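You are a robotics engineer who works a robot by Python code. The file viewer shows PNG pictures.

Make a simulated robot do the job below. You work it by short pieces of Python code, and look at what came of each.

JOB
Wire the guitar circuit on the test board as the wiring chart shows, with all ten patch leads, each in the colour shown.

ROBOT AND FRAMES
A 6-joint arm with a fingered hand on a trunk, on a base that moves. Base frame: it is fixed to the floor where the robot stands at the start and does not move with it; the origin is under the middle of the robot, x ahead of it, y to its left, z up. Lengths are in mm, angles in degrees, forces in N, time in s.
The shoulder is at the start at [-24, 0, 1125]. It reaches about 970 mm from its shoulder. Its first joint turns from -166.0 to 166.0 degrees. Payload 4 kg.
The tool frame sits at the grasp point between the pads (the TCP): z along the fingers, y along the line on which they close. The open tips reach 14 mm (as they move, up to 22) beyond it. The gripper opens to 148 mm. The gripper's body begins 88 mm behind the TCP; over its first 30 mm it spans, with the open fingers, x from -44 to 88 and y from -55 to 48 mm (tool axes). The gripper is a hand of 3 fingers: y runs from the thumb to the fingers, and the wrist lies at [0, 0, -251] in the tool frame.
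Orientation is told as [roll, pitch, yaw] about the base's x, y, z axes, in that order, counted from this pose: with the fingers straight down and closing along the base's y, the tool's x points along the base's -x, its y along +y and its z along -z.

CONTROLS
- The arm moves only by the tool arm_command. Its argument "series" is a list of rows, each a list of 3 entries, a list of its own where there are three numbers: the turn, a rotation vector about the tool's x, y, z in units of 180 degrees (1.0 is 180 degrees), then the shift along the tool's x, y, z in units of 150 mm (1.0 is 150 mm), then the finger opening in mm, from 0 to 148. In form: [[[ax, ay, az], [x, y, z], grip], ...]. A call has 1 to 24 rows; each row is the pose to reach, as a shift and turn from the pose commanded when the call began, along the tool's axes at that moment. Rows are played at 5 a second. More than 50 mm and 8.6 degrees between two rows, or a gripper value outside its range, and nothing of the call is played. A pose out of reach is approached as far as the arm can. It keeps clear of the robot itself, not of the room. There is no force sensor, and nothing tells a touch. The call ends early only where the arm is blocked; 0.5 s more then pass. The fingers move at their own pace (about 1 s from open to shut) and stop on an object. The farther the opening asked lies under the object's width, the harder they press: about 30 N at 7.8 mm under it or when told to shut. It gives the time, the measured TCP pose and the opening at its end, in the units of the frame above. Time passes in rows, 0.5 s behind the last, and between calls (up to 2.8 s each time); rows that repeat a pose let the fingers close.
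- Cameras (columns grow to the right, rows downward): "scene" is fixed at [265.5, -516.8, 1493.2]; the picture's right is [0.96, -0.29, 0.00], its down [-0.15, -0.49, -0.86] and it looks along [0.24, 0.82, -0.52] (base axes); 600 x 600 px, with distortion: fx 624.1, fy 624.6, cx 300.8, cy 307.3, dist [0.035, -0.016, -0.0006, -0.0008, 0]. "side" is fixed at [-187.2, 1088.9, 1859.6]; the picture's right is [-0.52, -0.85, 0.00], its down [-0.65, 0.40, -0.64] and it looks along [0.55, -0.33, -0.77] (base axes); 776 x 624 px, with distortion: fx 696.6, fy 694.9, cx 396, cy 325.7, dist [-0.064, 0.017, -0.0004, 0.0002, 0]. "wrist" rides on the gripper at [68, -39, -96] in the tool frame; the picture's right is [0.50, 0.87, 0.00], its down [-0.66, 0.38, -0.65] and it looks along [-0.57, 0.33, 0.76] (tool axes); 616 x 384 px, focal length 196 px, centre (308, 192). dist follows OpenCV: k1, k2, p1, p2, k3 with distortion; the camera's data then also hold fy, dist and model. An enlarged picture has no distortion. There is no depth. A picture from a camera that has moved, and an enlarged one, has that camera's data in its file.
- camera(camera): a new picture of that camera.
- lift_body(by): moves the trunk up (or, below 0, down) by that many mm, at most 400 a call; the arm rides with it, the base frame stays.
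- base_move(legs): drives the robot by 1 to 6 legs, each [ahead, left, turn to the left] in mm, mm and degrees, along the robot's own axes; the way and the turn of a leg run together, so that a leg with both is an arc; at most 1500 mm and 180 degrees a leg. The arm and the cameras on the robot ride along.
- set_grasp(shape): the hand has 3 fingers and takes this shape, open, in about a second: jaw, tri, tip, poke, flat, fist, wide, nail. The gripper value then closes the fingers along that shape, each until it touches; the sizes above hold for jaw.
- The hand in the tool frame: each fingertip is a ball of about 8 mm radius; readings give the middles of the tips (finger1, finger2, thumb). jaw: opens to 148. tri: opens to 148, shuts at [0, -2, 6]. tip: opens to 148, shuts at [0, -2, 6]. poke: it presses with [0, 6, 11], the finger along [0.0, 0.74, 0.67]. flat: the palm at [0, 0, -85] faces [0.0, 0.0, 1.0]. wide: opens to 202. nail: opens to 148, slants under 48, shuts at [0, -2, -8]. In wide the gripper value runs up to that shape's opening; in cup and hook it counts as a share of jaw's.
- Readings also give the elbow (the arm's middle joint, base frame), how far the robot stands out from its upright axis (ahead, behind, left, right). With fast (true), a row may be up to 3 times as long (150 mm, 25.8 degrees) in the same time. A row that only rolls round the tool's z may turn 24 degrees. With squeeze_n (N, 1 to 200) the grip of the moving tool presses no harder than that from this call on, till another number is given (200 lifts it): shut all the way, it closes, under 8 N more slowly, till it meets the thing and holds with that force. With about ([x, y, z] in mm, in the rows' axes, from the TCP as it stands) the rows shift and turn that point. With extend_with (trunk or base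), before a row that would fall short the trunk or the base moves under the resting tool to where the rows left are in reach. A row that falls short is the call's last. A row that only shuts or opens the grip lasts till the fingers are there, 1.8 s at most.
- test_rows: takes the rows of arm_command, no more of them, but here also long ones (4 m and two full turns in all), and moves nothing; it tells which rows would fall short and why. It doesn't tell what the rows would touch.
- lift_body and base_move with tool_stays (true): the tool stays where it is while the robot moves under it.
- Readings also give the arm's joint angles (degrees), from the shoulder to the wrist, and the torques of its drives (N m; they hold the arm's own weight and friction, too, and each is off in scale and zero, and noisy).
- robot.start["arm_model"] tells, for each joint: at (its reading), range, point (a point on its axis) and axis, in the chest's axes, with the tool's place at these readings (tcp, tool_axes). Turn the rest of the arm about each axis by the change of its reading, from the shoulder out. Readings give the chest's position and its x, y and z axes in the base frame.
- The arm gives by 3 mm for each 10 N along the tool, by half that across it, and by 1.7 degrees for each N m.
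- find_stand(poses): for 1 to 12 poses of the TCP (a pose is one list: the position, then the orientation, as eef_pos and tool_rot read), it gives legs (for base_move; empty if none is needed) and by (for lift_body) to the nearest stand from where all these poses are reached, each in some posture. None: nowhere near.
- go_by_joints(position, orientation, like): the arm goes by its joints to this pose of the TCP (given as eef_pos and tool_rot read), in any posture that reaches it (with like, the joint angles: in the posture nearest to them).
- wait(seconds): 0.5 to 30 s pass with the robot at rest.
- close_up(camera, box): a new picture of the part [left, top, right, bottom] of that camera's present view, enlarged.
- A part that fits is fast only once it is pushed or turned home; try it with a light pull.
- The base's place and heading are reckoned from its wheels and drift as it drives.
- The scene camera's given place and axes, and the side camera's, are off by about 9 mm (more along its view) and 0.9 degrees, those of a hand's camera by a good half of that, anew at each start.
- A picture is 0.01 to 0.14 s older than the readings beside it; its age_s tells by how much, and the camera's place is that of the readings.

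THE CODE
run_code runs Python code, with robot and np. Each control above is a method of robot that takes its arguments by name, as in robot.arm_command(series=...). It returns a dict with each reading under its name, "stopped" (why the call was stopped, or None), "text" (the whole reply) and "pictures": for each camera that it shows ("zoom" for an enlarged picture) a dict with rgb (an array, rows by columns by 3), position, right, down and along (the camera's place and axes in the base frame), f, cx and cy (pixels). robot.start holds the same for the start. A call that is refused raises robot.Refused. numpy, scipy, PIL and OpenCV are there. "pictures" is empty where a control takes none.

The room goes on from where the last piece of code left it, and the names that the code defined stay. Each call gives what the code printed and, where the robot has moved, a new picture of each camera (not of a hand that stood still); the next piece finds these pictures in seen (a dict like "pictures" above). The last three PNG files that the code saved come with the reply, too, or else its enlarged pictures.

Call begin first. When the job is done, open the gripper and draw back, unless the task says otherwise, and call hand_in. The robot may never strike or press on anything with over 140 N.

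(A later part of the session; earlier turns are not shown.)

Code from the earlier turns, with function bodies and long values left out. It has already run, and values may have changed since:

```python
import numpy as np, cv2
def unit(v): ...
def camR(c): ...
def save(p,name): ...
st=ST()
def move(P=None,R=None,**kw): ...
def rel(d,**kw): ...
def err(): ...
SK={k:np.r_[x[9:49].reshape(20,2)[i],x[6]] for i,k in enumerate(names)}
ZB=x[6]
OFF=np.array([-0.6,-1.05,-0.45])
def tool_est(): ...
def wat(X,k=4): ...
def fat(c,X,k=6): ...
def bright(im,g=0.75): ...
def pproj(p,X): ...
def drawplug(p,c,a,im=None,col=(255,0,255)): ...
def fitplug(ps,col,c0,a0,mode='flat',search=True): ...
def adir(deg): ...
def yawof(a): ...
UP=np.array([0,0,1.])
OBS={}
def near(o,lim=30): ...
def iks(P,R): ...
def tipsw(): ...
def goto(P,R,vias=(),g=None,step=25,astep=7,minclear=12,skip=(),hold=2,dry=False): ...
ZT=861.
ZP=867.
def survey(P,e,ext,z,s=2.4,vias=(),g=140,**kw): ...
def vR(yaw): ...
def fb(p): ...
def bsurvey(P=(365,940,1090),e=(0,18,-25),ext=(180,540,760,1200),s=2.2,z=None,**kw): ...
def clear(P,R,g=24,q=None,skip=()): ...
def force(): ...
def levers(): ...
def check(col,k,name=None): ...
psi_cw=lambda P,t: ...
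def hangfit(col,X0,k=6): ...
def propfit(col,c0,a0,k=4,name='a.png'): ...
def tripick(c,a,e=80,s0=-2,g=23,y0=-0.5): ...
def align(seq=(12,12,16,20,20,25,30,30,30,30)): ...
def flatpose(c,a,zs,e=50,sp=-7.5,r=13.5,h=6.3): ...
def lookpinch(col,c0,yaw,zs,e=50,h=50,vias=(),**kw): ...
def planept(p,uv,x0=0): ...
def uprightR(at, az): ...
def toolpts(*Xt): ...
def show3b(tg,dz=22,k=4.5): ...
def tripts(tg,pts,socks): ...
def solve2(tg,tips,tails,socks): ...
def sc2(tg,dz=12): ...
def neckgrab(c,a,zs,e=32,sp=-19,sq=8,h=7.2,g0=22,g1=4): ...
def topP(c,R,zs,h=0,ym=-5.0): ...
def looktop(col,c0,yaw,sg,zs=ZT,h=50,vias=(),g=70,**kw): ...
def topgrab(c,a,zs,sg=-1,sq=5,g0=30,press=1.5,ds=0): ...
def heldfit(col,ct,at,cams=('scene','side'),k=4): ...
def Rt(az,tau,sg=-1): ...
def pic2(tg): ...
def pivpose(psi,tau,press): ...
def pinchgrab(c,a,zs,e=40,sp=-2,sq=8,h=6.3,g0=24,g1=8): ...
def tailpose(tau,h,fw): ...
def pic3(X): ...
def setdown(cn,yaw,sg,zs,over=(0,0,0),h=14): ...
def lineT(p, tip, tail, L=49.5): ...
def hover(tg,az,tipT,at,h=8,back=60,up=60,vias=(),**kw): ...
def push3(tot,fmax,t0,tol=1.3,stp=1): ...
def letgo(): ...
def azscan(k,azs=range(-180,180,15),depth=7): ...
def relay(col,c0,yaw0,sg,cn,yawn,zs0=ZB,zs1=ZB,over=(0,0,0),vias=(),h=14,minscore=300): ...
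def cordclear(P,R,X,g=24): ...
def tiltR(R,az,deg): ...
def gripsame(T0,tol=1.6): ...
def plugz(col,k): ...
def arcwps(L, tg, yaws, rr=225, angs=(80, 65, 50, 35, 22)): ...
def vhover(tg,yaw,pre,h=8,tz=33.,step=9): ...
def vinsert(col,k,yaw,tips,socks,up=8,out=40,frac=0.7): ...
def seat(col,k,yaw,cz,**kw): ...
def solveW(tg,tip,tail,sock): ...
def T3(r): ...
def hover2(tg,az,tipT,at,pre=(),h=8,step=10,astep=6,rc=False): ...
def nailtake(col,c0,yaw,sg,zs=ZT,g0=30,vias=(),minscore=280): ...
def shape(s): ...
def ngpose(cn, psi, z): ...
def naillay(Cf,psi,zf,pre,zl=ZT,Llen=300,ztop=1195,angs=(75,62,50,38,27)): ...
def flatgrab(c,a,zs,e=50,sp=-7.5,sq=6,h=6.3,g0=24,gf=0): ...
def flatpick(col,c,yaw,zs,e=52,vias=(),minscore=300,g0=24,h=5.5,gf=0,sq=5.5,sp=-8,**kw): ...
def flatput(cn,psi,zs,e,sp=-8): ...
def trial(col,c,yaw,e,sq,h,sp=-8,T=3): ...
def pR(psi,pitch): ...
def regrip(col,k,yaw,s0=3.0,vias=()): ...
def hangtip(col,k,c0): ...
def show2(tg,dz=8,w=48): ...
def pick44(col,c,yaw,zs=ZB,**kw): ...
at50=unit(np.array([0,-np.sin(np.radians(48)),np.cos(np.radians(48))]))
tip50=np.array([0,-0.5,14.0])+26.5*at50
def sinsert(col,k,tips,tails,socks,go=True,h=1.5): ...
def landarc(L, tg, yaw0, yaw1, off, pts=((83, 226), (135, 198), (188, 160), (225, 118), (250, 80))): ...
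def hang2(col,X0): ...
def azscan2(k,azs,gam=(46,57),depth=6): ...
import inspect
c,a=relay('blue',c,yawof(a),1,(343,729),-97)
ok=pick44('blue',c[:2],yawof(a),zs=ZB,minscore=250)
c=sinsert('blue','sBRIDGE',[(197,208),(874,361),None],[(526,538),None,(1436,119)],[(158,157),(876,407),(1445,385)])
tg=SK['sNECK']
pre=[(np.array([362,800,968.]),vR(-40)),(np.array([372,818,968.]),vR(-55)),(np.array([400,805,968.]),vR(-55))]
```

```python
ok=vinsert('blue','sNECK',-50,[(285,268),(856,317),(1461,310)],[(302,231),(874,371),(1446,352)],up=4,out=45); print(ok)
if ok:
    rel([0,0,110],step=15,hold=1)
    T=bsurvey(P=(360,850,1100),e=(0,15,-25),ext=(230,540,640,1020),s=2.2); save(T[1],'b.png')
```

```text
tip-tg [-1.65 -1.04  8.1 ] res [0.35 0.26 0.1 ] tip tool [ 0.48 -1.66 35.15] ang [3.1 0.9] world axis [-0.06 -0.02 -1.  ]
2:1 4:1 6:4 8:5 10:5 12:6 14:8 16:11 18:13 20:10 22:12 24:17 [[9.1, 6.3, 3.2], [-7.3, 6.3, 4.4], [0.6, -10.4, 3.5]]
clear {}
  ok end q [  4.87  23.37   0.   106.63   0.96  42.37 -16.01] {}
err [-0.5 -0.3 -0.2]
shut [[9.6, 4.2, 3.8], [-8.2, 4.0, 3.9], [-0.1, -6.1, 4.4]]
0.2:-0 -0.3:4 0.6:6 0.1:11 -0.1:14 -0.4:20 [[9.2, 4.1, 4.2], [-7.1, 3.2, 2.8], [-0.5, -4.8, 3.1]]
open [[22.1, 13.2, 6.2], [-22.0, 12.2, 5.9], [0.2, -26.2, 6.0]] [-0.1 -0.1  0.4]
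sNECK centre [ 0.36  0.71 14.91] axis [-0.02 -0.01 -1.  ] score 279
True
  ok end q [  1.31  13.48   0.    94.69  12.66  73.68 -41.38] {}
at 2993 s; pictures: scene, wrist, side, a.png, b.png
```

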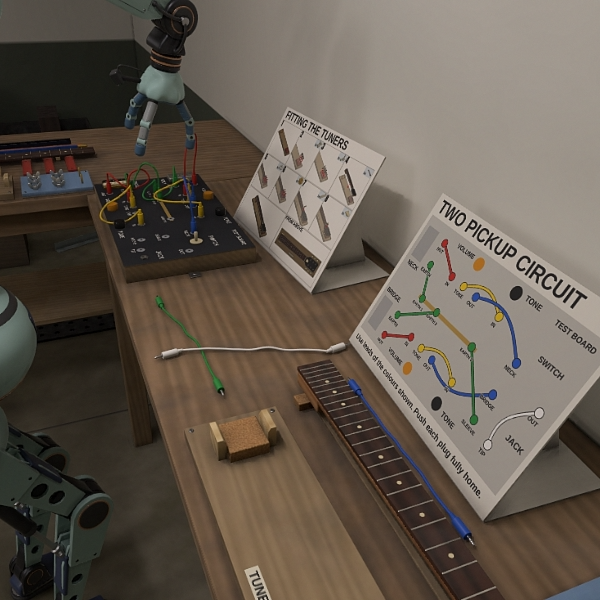

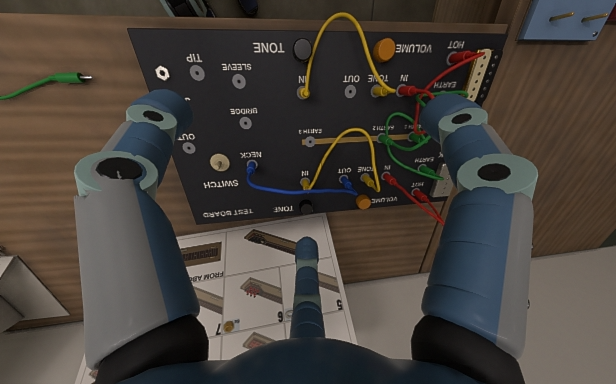

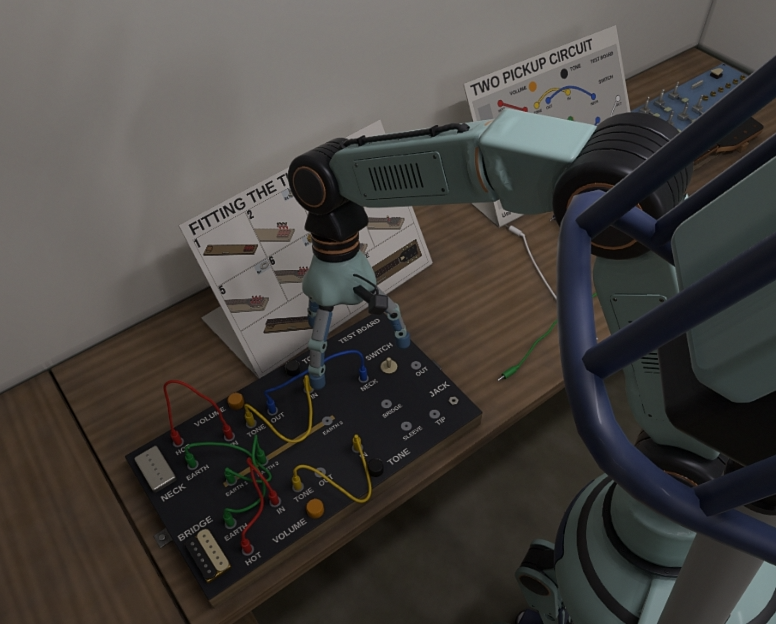

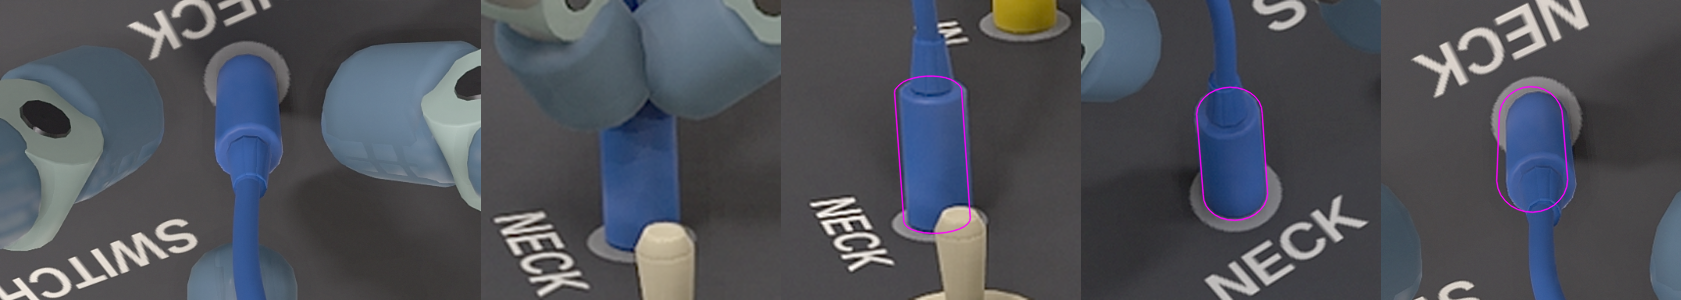

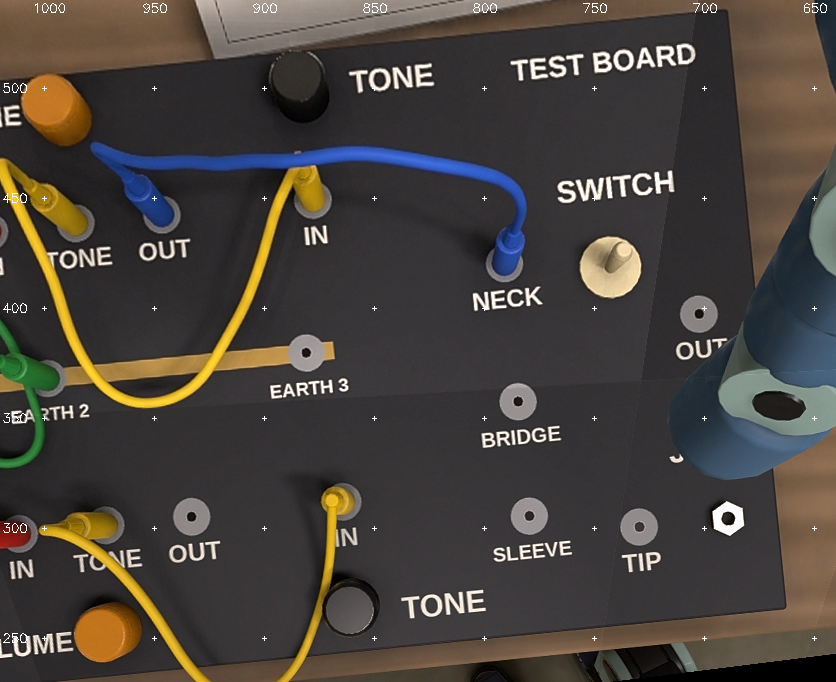

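```python
def chk2(col,k):
    tg=SK[k]; X=tg+[0,0,14]; pp=[fb(fat('scene',X,6)),fb(fat('side',X,6))]
    c,a,s=fitplug(pp,col,tg+[0,0,13.3],-UP,'free',search=False); print(k,'centre',(c-tg).round(1),'axis',a,'score %.0f'%s)
T=survey([500,260,1080],[0,-5,-100],(470,720,-140,380),ZP,vias=[[400,700,1110],[450,450,1110]],s=2.0,g=140)
save(T[1],'b.png')
ims=check('blue','sNECK')+check('blue','nOUT'); save(np.hstack(ims),'a.png')
```

```text
ok end q [ 62.28  34.97   0.    67.81   2.28  71.73 -23.11] {}
sNECK centre [ 0.32  0.02 14.08] axis [-0.02  0.   -1.  ] score 308
nOUT centre [-0.7   0.18 13.8 ] axis [-0.06  0.   -1.  ] score 285
at 2999 s; pictures: scene, wrist, side, b.png, a.png
```

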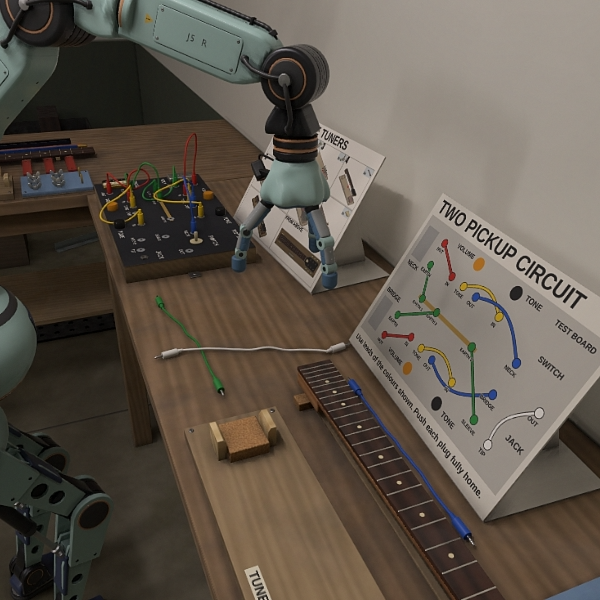

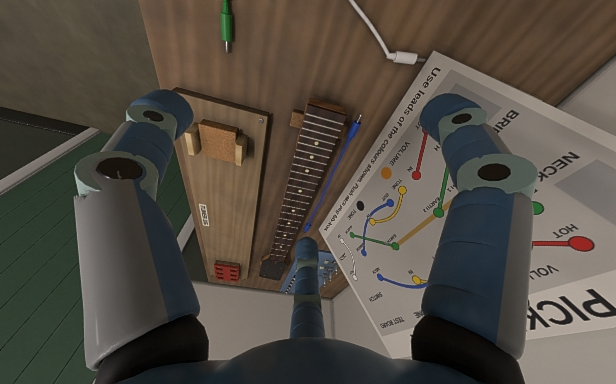

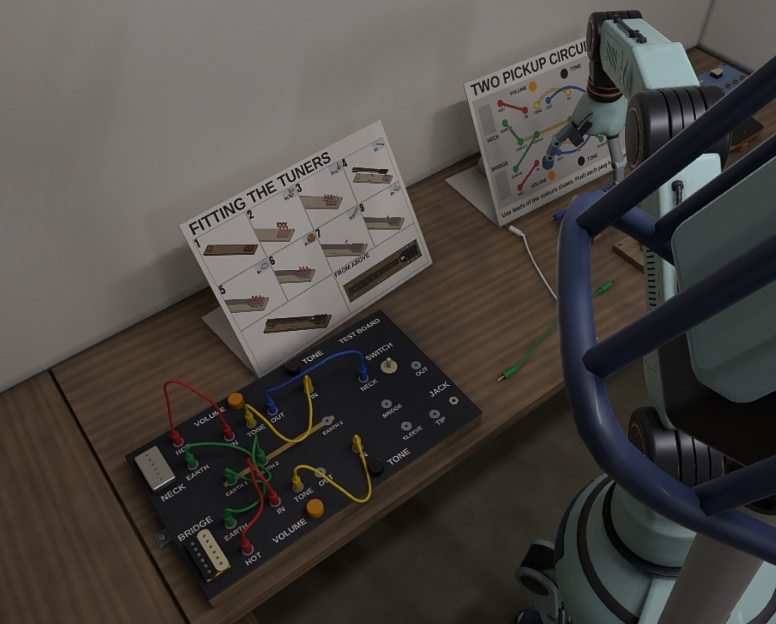

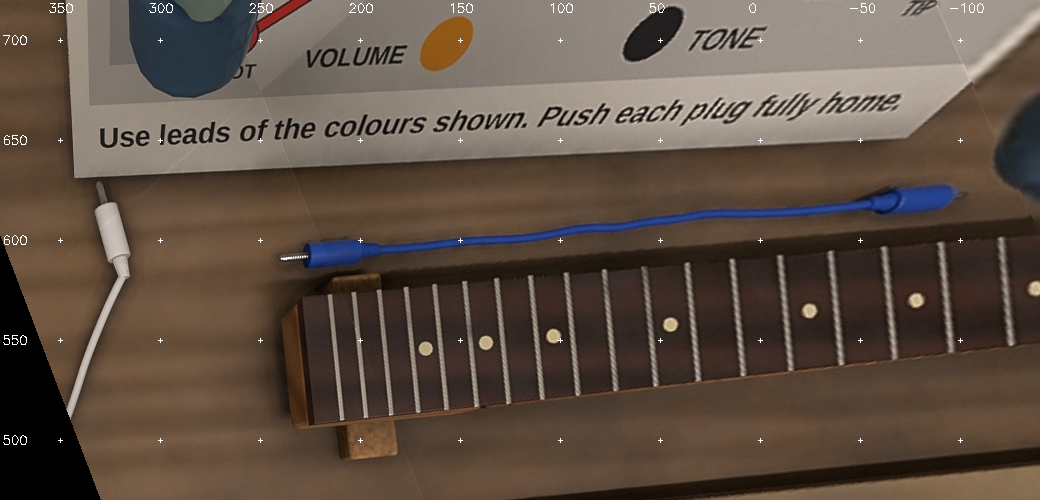

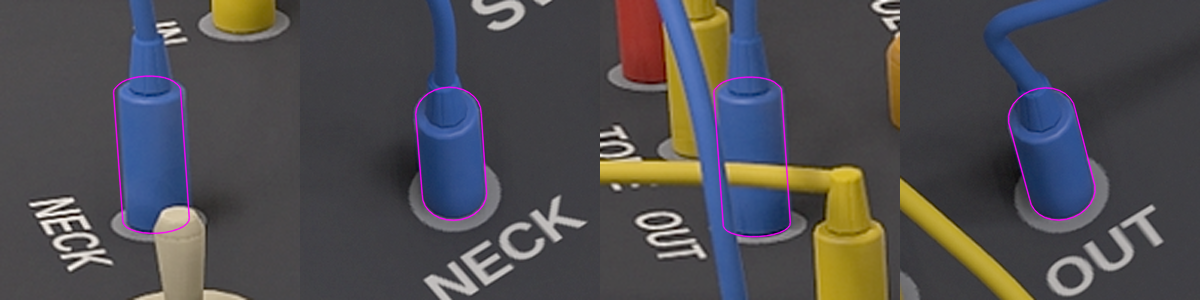

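```python
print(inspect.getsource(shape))
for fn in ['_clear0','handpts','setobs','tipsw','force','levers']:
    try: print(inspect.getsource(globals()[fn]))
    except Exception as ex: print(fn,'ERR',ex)
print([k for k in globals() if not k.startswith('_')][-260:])
shape('poke'); print(st.r['fingertips'],st.r['finger_gap'],st.g if hasattr(st,'g') else None)
save(np.hstack([cv2.resize(bright(fat('scene',st.P+[0,0,50],3)),(600,600))]),'a.png')
```

```text
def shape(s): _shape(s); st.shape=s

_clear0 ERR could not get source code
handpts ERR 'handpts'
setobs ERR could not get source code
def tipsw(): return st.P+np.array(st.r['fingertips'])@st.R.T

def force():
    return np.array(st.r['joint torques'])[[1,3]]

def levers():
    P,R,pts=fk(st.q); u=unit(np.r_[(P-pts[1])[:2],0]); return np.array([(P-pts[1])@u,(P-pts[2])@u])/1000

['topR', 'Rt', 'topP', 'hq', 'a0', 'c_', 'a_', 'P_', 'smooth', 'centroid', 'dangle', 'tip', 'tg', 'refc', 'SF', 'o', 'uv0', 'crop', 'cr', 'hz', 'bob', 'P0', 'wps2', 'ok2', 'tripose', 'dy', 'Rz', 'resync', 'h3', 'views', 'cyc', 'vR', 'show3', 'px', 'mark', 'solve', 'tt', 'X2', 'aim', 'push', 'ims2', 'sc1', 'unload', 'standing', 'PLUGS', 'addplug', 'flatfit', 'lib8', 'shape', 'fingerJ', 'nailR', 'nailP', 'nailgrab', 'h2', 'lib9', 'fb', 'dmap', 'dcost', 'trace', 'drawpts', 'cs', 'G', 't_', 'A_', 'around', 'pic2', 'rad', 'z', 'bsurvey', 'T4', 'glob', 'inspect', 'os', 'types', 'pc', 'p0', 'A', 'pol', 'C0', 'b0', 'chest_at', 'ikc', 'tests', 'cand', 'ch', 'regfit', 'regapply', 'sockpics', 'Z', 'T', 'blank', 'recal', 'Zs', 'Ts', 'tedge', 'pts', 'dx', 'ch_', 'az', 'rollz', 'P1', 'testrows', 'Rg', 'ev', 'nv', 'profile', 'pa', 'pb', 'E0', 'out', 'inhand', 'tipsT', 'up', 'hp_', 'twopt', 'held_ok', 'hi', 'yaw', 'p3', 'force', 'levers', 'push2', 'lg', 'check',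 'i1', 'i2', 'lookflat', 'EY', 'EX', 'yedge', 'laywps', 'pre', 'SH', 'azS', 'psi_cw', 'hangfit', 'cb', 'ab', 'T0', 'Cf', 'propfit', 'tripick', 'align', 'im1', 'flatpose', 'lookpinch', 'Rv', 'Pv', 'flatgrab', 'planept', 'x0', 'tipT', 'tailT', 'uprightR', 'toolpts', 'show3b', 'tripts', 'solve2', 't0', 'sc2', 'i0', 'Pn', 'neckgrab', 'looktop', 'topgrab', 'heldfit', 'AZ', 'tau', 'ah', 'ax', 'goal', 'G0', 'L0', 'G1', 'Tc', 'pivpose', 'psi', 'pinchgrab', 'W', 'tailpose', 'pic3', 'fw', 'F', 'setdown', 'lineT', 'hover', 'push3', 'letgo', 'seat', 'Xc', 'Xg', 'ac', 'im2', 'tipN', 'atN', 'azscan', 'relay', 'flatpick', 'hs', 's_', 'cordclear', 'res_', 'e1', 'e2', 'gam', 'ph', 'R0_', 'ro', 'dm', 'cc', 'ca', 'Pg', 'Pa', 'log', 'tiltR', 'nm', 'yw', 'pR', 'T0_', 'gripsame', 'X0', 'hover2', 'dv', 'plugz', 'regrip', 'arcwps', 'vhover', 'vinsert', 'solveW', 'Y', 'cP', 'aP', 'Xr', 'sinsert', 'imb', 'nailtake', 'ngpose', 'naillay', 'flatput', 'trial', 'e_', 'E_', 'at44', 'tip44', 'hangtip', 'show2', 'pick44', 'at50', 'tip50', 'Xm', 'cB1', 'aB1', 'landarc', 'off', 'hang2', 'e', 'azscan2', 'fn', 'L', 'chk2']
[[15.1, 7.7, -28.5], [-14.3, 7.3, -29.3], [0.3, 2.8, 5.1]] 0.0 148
at 3001 s; pictures: scene, wrist, side, a.png
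```

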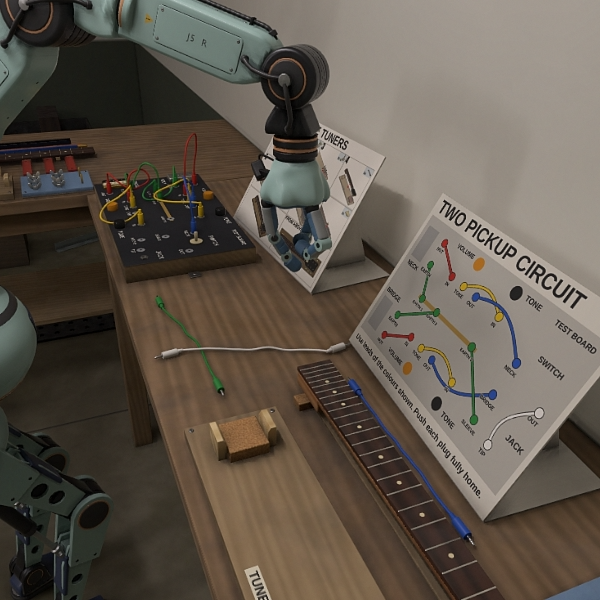

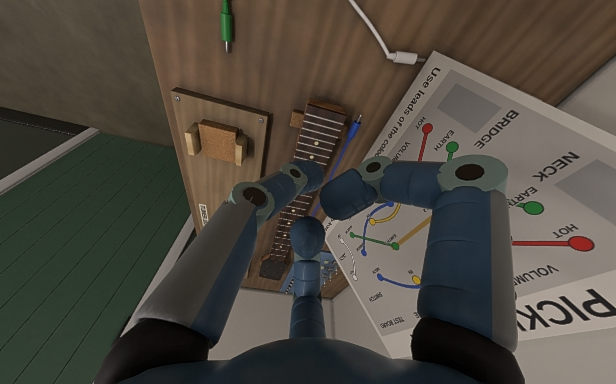

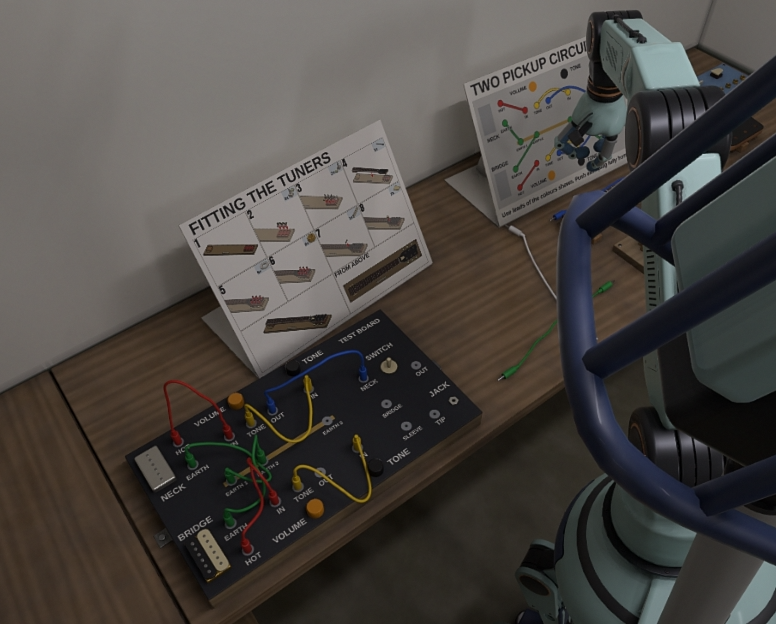

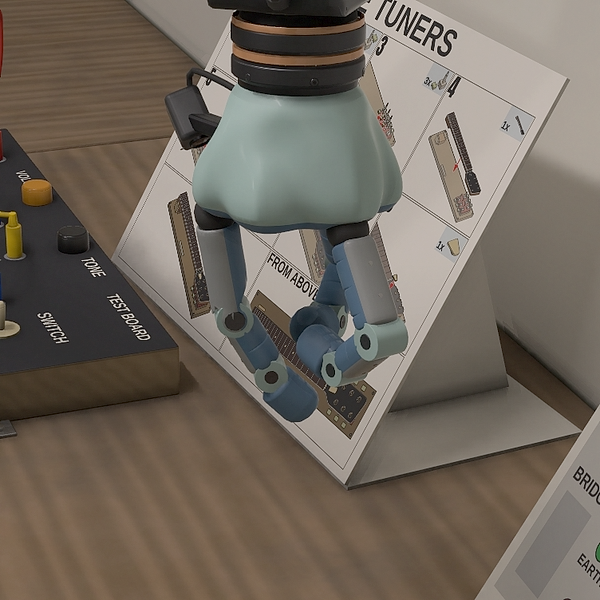

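```python
shape('tri'); print(st.r['fingertips'])
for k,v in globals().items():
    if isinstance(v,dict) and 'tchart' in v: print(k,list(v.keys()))
X=np.array([593,213,ZT+6.]); p=wat(X,5); ps=fb(fat('scene',X,6))
cB,aB,s=fitplug([p],'blue',X,adir(95),'flat'); print(cB,yawof(aB),s)
c2,a2,s=fitplug([ps],'blue',X,adir(95),'flat'); print(c2,yawof(a2),s)
Xn=np.array([560,222,ZT+20.]); pn=wat(Xn,4); psn=fb(fat('scene',Xn,5))
save(drawplug(pn,cB,aB),'a.png'); save(drawplug(psn,cB,aB),'b.png')
```

```text
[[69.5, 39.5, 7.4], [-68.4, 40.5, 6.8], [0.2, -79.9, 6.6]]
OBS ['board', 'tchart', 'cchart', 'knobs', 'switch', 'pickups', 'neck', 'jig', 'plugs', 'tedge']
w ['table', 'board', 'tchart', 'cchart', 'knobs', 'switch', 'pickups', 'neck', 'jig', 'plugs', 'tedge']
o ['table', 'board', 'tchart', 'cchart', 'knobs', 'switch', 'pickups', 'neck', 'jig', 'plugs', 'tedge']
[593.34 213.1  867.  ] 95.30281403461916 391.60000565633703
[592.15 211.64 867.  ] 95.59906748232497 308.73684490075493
at 3001 s; pictures: scene, wrist, side, a.png, b.png
```

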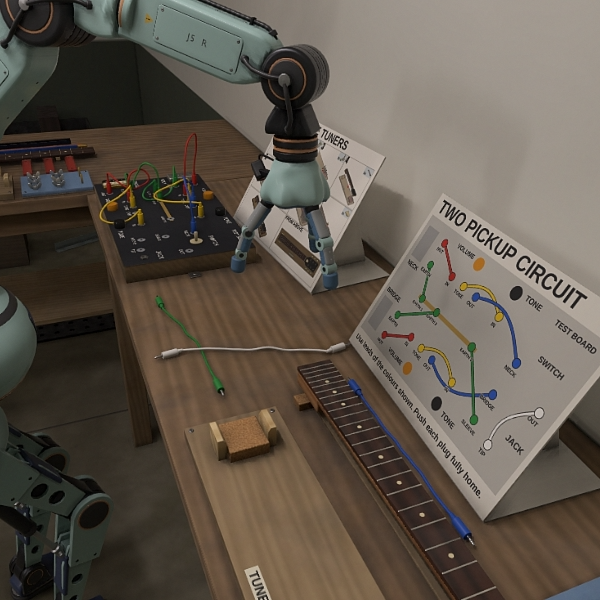

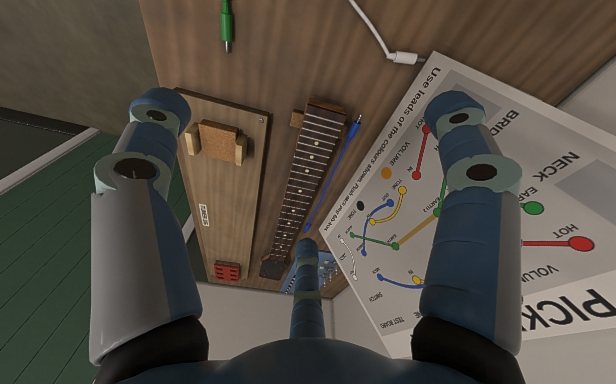

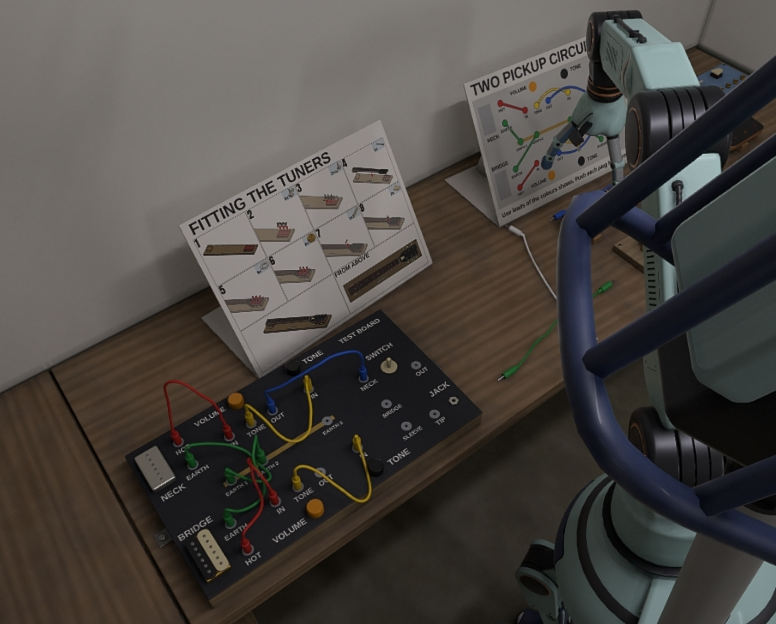

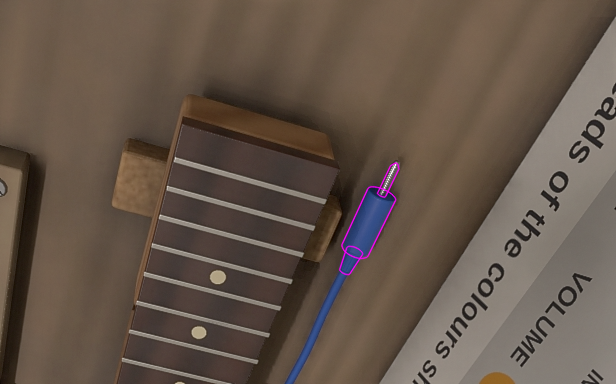

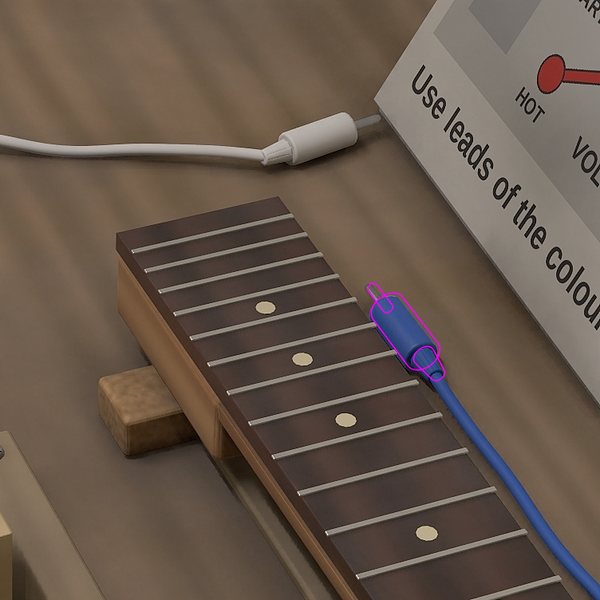

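```python
def ray_(p,uv):
    d=np.array([(uv[0]-p['cx'])/p['f'],(uv[1]-p['cy'])/p['f'],1.])@camR(p); return np.array(p['position']),unit(d)
def tri2(pu):
    A=np.zeros((3,3)); b=np.zeros(3)
    for p,uv in pu:
        o,d=ray_(p,uv); M=np.eye(3)-np.outer(d,d); A+=M; b+=M@o
    X=np.linalg.solve(A,b); return X,[np.linalg.norm(np.cross(X-ray_(p,uv)[0],ray_(p,uv)[1])).round(1) for p,uv in pu]
for u1,u2 in [((183,124),(116,234)),((339,168),(279,197)),((129,139),(99,377)),((218,277),(266,307))]:
    print(tri2([(pn,u1),(psn,u2)]))
for k in ('neck','jig','cchart'):
    v=OBS[k]; v=v.data if hasattr(v,'data') and not isinstance(v,np.ndarray) else v
    v=np.array(v); print(k,v.min(0),v.max(0))
v=np.array(OBS['cchart'].data if not isinstance(OBS['cchart'],np.ndarray) else OBS['cchart']); m=abs(v[:,1]-213)<10
for z in (865,900,950,1000,1050): mm=m&(abs(v[:,2]-z)<6); print(z,v[mm,0].min() if mm.any() else None)
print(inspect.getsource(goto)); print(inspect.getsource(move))
```

```text
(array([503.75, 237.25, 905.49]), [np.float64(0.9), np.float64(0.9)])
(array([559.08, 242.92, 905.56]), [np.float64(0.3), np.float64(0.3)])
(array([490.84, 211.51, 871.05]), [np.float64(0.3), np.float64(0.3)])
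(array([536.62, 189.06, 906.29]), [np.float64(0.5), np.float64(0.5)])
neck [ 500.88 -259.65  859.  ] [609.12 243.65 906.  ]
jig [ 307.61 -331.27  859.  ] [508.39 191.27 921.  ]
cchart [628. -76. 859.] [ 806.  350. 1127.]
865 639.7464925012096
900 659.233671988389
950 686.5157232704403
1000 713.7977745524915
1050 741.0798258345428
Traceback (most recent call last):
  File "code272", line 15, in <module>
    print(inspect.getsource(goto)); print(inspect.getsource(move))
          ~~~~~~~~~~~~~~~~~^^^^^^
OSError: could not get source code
at 3001 s; pictures: none, as the robot has not moved
```

```python
TIPS0=np.array(st.r['fingertips'])
def onefinger(X,j,phi,tau):
    t=TIPS0[j]; R0=vR(0); a0=np.degrees(np.arctan2(*(R0@t)[1::-1])); R=vR(phi-a0)
    R=tiltR(R,phi,tau)
    if (R@t)[2]>(vR(phi-a0)@t)[2]: R=tiltR(vR(phi-a0),phi,-tau)
    return X-R@t,R
X0_=np.r_[(cB-aB*8)[:2],ZT+12+9]
for j in (1,2,0):
  for phi in (-90,-60,-30,0,30,60,90,120,150,180):
    for tau in (18,26):
        o={}; qq=[]
        for d in (0,35,70):
            P,R=onefinger(X0_+aB*d,j,phi,tau)
            for k,v in near(clear(P,R,146),40).items():
                if k!='table' and (k not in o or v[0]<o[k][0]): o[k]=v
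            qs=[q for q in iks(P,R) if q[5]>0]; qq.append(qs[0].round().astype(int).tolist() if qs else None)
        if min([v[0] for v in o.values()]+[99])>10 and all(q is not None for q in qq): print(j,phi,tau,o,qq[0])
```

```text
1 60 18 {'neck': (17.2, 'tip2'), 'jig': (30.6, 'tip0'), 'cchart': (38.9, 'tip1')} [62, 76, 0, 17, -11, 83, -150]
1 60 26 {'neck': (25.2, 'tip1'), 'jig': (36.5, 'tip0'), 'cchart': (38.7, 'tip1')} [59, 75, 0, 18, -20, 84, -146]
1 90 26 {'cchart': (12.2, 'tip2'), 'neck': (21.0, 'tip0')} [59, 65, 0, 40, -19, 60, -170]
2 60 18 {'neck': (17.6, 'tip0'), 'jig': (30.3, 'tip1'), 'cchart': (32.3, 'cam')} [62, 76, 0, 17, -11, 83, 89]
2 60 26 {'cchart': (24.0, 'cam'), 'neck': (24.0, 'tip2'), 'jig': (36.4, 'tip1')} [59, 75, 0, 18, -20, 84, 93]
2 90 26 {'cchart': (11.5, 'tip0'), 'neck': (21.4, 'tip1')} [59, 65, 0, 40, -19, 60, 69]
0 60 18 {'neck': (17.7, 'tip1'), 'jig': (30.4, 'tip2'), 'cchart': (39.6, 'tip0')} [62, 76, 0, 18, -11, 83, -30]
0 60 26 {'neck': (24.8, 'tip0'), 'jig': (36.7, 'tip2'), 'cchart': (39.4, 'tip0')} [59, 75, 0, 18, -20, 84, -26]
0 90 26 {'cchart': (12.3, 'tip1'), 'neck': (21.9, 'tip2')} [59, 65, 0, 40, -19, 60, -50]
at 3001 s; pictures: none, as the robot has not moved
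```

```python
def tipsg(g):
    r=8.5+0.485*g; return np.array([[r*0.866,r*0.5,6.],[-r*0.866,r*0.5,6.],[0,-r,6.]])
res=[]
for g in (80,100,120,146):
  TIPS0=tipsg(g)
  for j in (1,):
    for phi in (-100,-90,-80,-70,-60,-50,-40):
      for tau in (6,9,12):
        o={}; qq=[]
        for d in (0,35,70):
            P,R=onefinger(X0_+aB*d,j,phi,tau)
            for k,v in near(clear(P,R,g),40).items():
                if k!='table' and (k not in o or v[0]<o[k][0]): o[k]=v
            qs=[q for q in iks(P,R) if q[5]>0]; qq.append(qs[0].round().astype(int).tolist() if qs else None)
        if min([v[0] for v in o.values()]+[99])>13 and all(q is not None for q in qq): print(g,j,phi,tau,o,qq[0],((P+TIPS0@R.T)[:,2]-ZT-9).round())
```

```text
80 1 -80 6 {'cchart': (15.1, 'tip0'), 'neck': (17.3, 'f2')} [61, 68, 0, 35, 11, 78, -14] [19. 12. 19.]
80 1 -80 9 {'neck': (16.3, 'f2'), 'cchart': (16.9, 'tip0')} [61, 72, 0, 26, 13, 84, -14] [23. 12. 23.]
100 1 -80 12 {'cchart': (14.2, 'tip0'), 'neck': (22.6, 'f1')} [62, 74, 0, 22, 16, 89, -14] [30. 12. 30.]
100 1 -70 6 {'neck': (18.6, 'f2'), 'cchart': (23.9, 'tip0')} [60, 64, 0, 42, 11, 75, -24] [21. 12. 21.]
100 1 -70 9 {'neck': (18.0, 'f2'), 'cchart': (25.9, 'tip0')} [61, 68, 0, 34, 12, 81, -24] [25. 12. 25.]
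100 1 -70 12 {'neck': (17.3, 'f2'), 'cchart': (27.9, 'tip0')} [62, 74, 0, 22, 14, 90, -24] [30. 12. 30.]
120 1 -70 6 {'cchart': (21.1, 'tip0'), 'neck': (22.7, 'f1')} [60, 62, 0, 46, 11, 73, -24] [22. 12. 22.]
120 1 -70 9 {'neck': (23.0, 'f1'), 'cchart': (23.5, 'tip0')} [61, 65, 0, 40, 13, 79, -24] [28. 12. 28.]
120 1 -70 12 {'neck': (23.3, 'f1'), 'cchart': (25.6, 'tip0')} [61, 69, 0, 31, 14, 85, -24] [33. 12. 33.]
120 1 -60 6 {'neck': (15.2, 'f2'), 'cchart': (38.4, 'tip0')} [60, 61, 0, 48, 10, 72, -34] [22. 12. 22.]
120 1 -60 9 {'neck': (14.8, 'f2'), 'cchart': (39.6, 'tip1')} [61, 64, 0, 41, 11, 79, -35] [28. 12. 28.]
120 1 -60 12 {'neck': (14.7, 'f2'), 'cchart': (39.5, 'tip1')} [61, 69, 0, 32, 12, 86, -34] [33. 12. 33.]
146 1 -70 6 {'cchart': (17.3, 'tip0'), 'neck': (21.4, 'f1')} [59, 60, 0, 51, 11, 70, -24] [24. 12. 24.]
146 1 -70 9 {'cchart': (20.0, 'tip0'), 'neck': (21.7, 'f1')} [60, 62, 0, 45, 13, 76, -24] [31. 12. 31.]
146 1 -70 12 {'neck': (22.0, 'f1'), 'cchart': (22.9, 'tip0')} [61, 65, 0, 39, 14, 82, -25] [37. 12. 37.]
146 1 -60 6 {'neck': (21.0, 'f1'), 'cchart': (38.1, 'tip0')} [60, 59, 0, 53, 10, 70, -34] [24. 12. 24.]
146 1 -60 9 {'neck': (21.6, 'f1'), 'cchart': (39.4, 'tip1')} [60, 61, 0, 48, 11, 76, -35] [31. 12. 31.]
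146 1 -60 12 {'neck': (22.1, 'f1'), 'cchart': (39.4, 'tip1')} [61, 65, 0, 40, 12, 82, -35] [37. 12. 37.]
146 1 -50 6 {'neck': (20.7, 'f1'), 'cchart': (39.2, 'tip1')} [60, 58, 0, 55, 9, 69, -45] [24. 12. 24.]
146 1 -50 9 {'neck': (21.5, 'f1'), 'cchart': (39.2, 'tip1')} [61, 61, 0, 49, 10, 75, -45] [31. 12. 31.]
146 1 -50 12 {'neck': (22.2, 'f1'), 'cchart': (39.1, 'tip1')} [61, 64, 0, 42, 10, 82, -45] [37. 12. 37.]
146 1 -40 6 {'neck': (20.4, 'f1'), 'jig': (33.1, 'tip2'), 'cchart': (39.0, 'tip1')} [61, 58, 0, 56, 8, 69, -55] [24. 12. 24.]
146 1 -40 9 {'neck': (21.3, 'f1'), 'jig': (35.9, 'tip2'), 'cchart': (39.0, 'tip1')} [61, 60, 0, 50, 8, 75, -55] [31. 12. 31.]
146 1 -40 12 {'neck': (22.2, 'f1'), 'cchart': (38.9, 'tip1'), 'jig': (39.1, 'tip2')} [62, 64, 0, 42, 8, 82, -55] [37. 12. 37.]
at 3001 s; pictures: none, as the robot has not moved
```

```python
TIPS0=np.array(st.r['fingertips']); PH,TA=-58,9
X0_=np.r_[(cB-aB*7)[:2],ZT+12+8]
P,R=onefinger(X0_+UP*70,1,PH,TA); goto(P-OFF,R,g=148,hold=1)
P,R=onefinger(X0_+UP*12,1,PH,TA); move(P-OFF,R,step=8,hold=3)
print(tipsw()+OFF*0,OFF,err())
p=wat(cB,5); c,a,s=fitplug([p],'blue',cB,aB,'flat'); print(c,yawof(a),s)
ps=fb(fat('scene',cB+UP*10,6))
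im=drawplug(p,c,a); Pe,Re=tool_est(); tw=Pe+Re@TIPS0[1]; print('tip est',tw)
for X in (tw,): 
    uv=pproj(p,X).round().astype(int); cv2.circle(im,tuple(int(v) for v in uv),3,(0,255,0),1)
im2=drawplug(ps,c,a); uv=pproj(ps,tw).round().astype(int); cv2.circle(im2,tuple(int(v) for v in uv),3,(0,255,0),1)
save(im,'a.png'); save(im2,'b.png')
```

```text
ok end q [ 60.96  56.77   0.    44.92  10.76  82.86 -35.17] {}
[[593.85 343.44 911.27]
 [598.5  202.81 892.15]
 [473.7  268.08 911.33]] [-0.6  -1.05 -0.45] (array([ 2.23, -2.31, -1.8 ]), array([ 0.07, -0.11,  0.53]))
[592.69 212.95 867.  ] 95.35570497574489 297.54084269462004
tip est [597.46 205.27 891.65]
at 3005 s; pictures: scene, wrist, side, a.png, b.png
```

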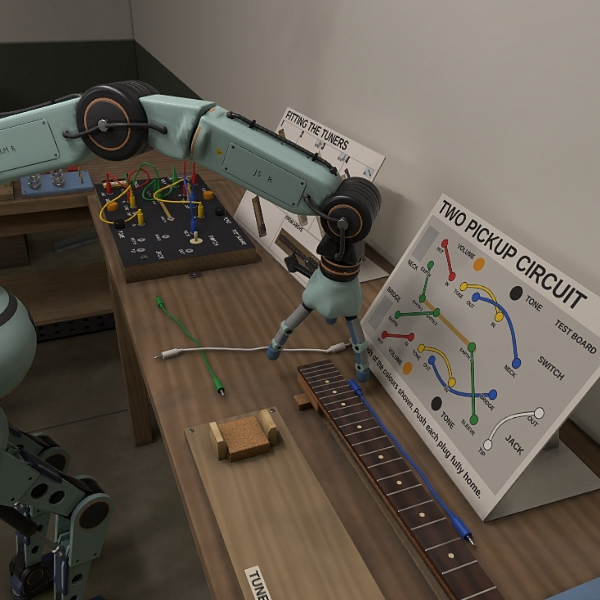

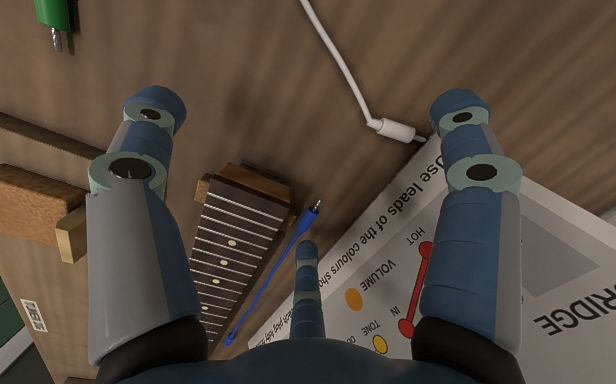

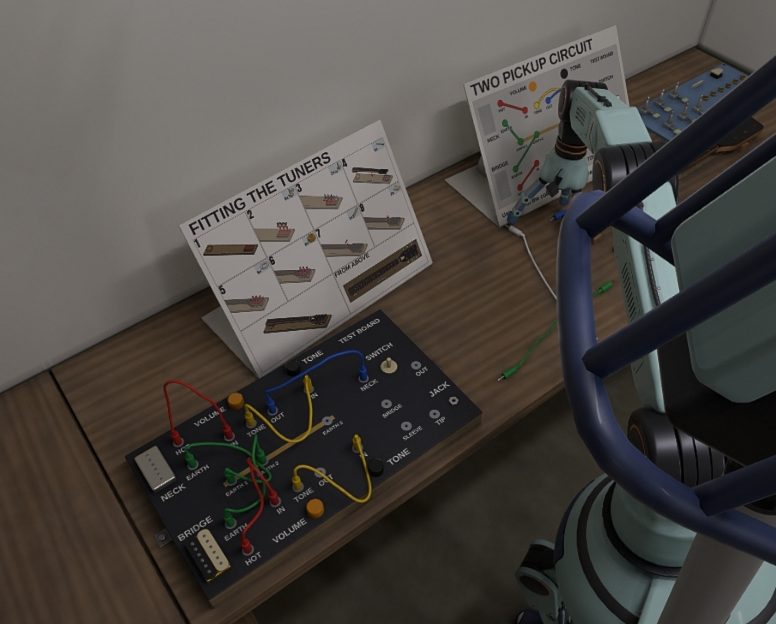

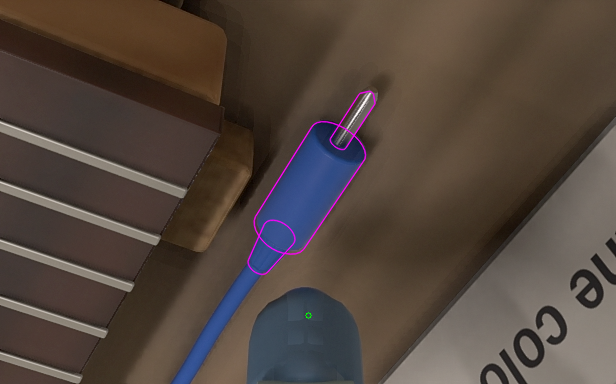

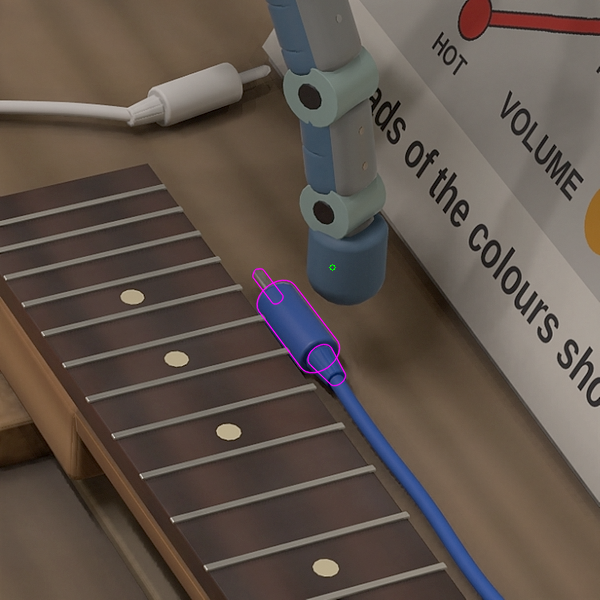

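```python
rel([-6,2,0],step=3,hold=2); rel([0,0,-7],step=3,hold=2)
t0=force(); L=levers(); ims=[bright(fat('scene',cB+UP*10,6))[150:450,150:450]]
for i in range(7):
    rel([0,0,-1],step=1,hold=1); F=((force()-t0)/L).mean(); Pe,Re=tool_est(); tw=Pe+Re@np.array(st.r['fingertips'][1]); print(i,tw.round(1),round(F,1),st.r['fingertips'][1])
    if F>3 or tw[2]<ZT+12+6.5: break
ims.append(bright(fat('scene',cB+UP*10,6))[150:450,150:450])
p=wat(cB,5)
save(np.hstack([cv2.resize(i,(500,500),interpolation=cv2.INTER_CUBIC) for i in ims]),'a.png'); save(bright(p),'b.png')
```

```text
0 [593.2 205.3 885. ] 0.1 [-70.8, 41.4, 5.9]
1 [593.1 206.3 883.4] 0.3 [-70.8, 41.4, 5.9]
2 [593.1 205.7 883.1] -0.0 [-70.8, 41.4, 5.9]
3 [593.  206.9 881.8] -0.3 [-70.8, 41.4, 5.9]
4 [594.7 206.  881.1] -0.1 [-70.8, 41.4, 5.9]
5 [593.2 206.1 879.1] -0.3 [-70.8, 41.4, 5.9]
at 3010 s; pictures: scene, wrist, side, a.png, b.png
```

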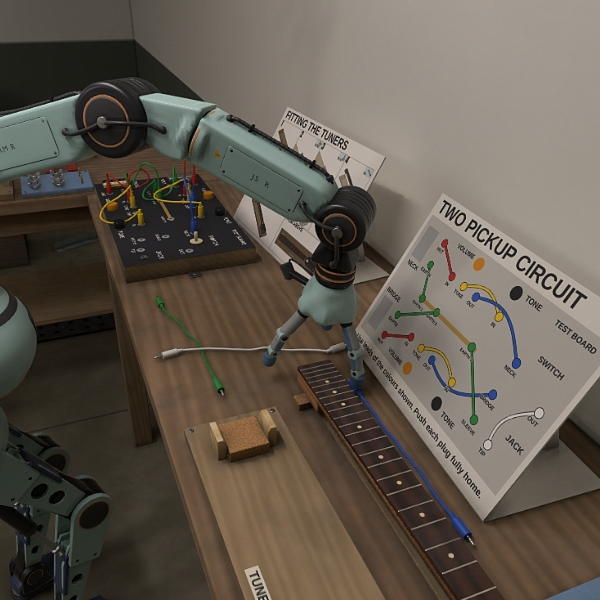

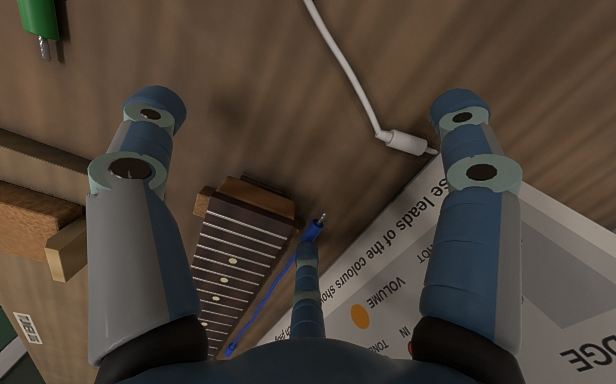

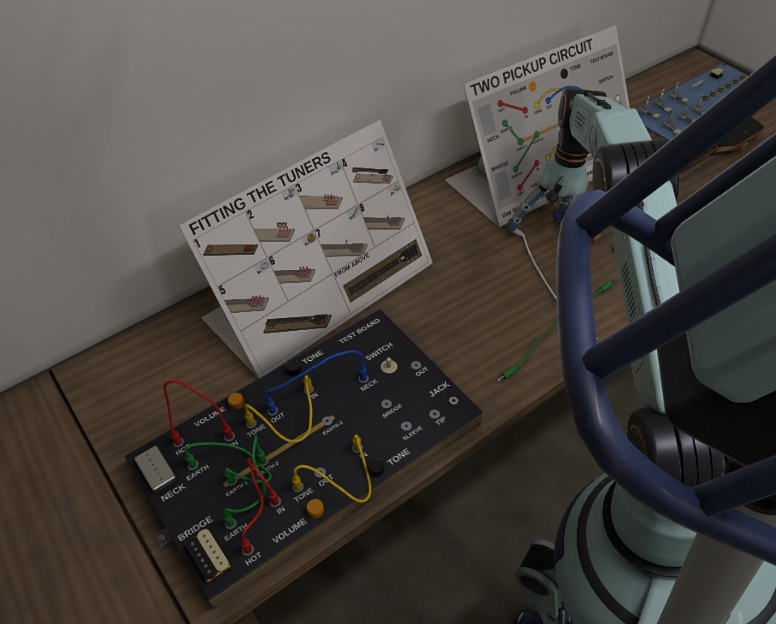

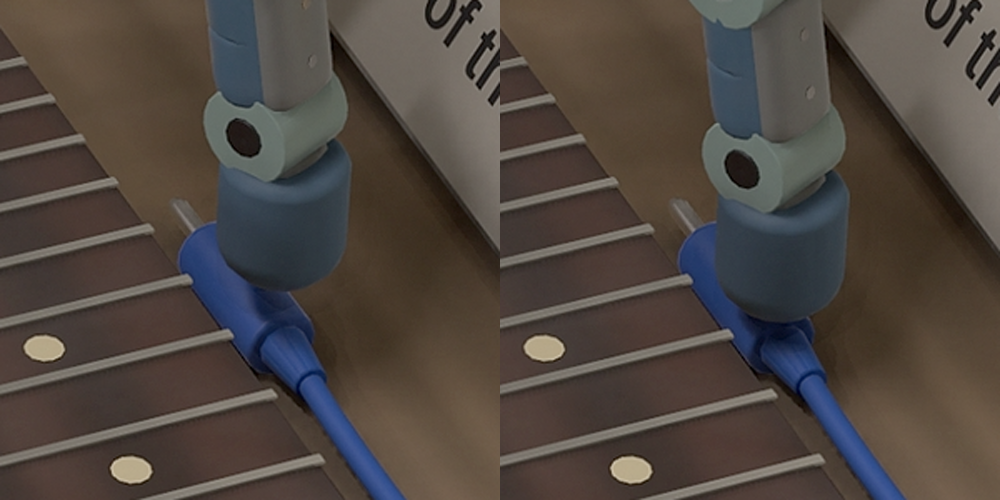

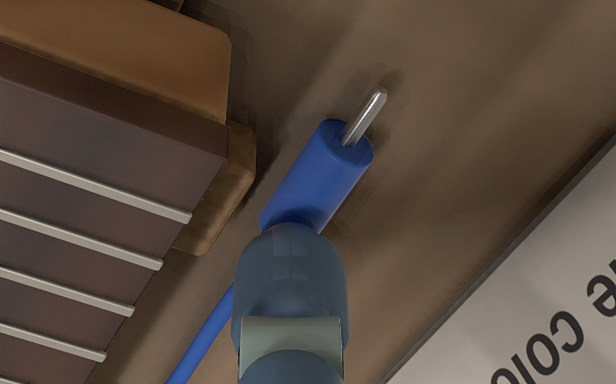

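```python
for i in range(3):
    rel([0,0,-1],step=1,hold=1); F=((force()-t0)/L).mean(); Pe,Re=tool_est(); tw=Pe+Re@np.array(st.r['fingertips'][1]); print(i,tw.round(1),round(F,1),st.r['fingertips'][1])
    if F>1.8: break
rel(aB*20,step=3,hold=2); F=((force()-t0)/L).mean(); print(F,st.r['fingertips'][1])
X=cB+aB*20
p=wat(X,5); c,a,s=fitplug([p],'blue',X,aB,'flat'); print(c,yawof(a),s)
save(cv2.resize(bright(fat('scene',X+UP*10,6))[150:450,150:450],(500,500),interpolation=cv2.INTER_CUBIC),'a.png'); save(drawplug(p,c,a),'b.png')
```

```text
0 [593.7 206.3 879. ] 0.6 [-70.8, 41.4, 5.9]
1 [593.8 204.7 879.3] 1.2 [-70.8, 41.4, 5.9]
2 [593.5 204.4 878.9] 1.7 [-70.8, 41.4, 5.9]
4.642108219970742 [-70.8, 41.4, 5.9]
[592.32 233.17 867.  ] 94.65870004964228 214.72333708441363
at 3014 s; pictures: scene, wrist, side, a.png, b.png
```

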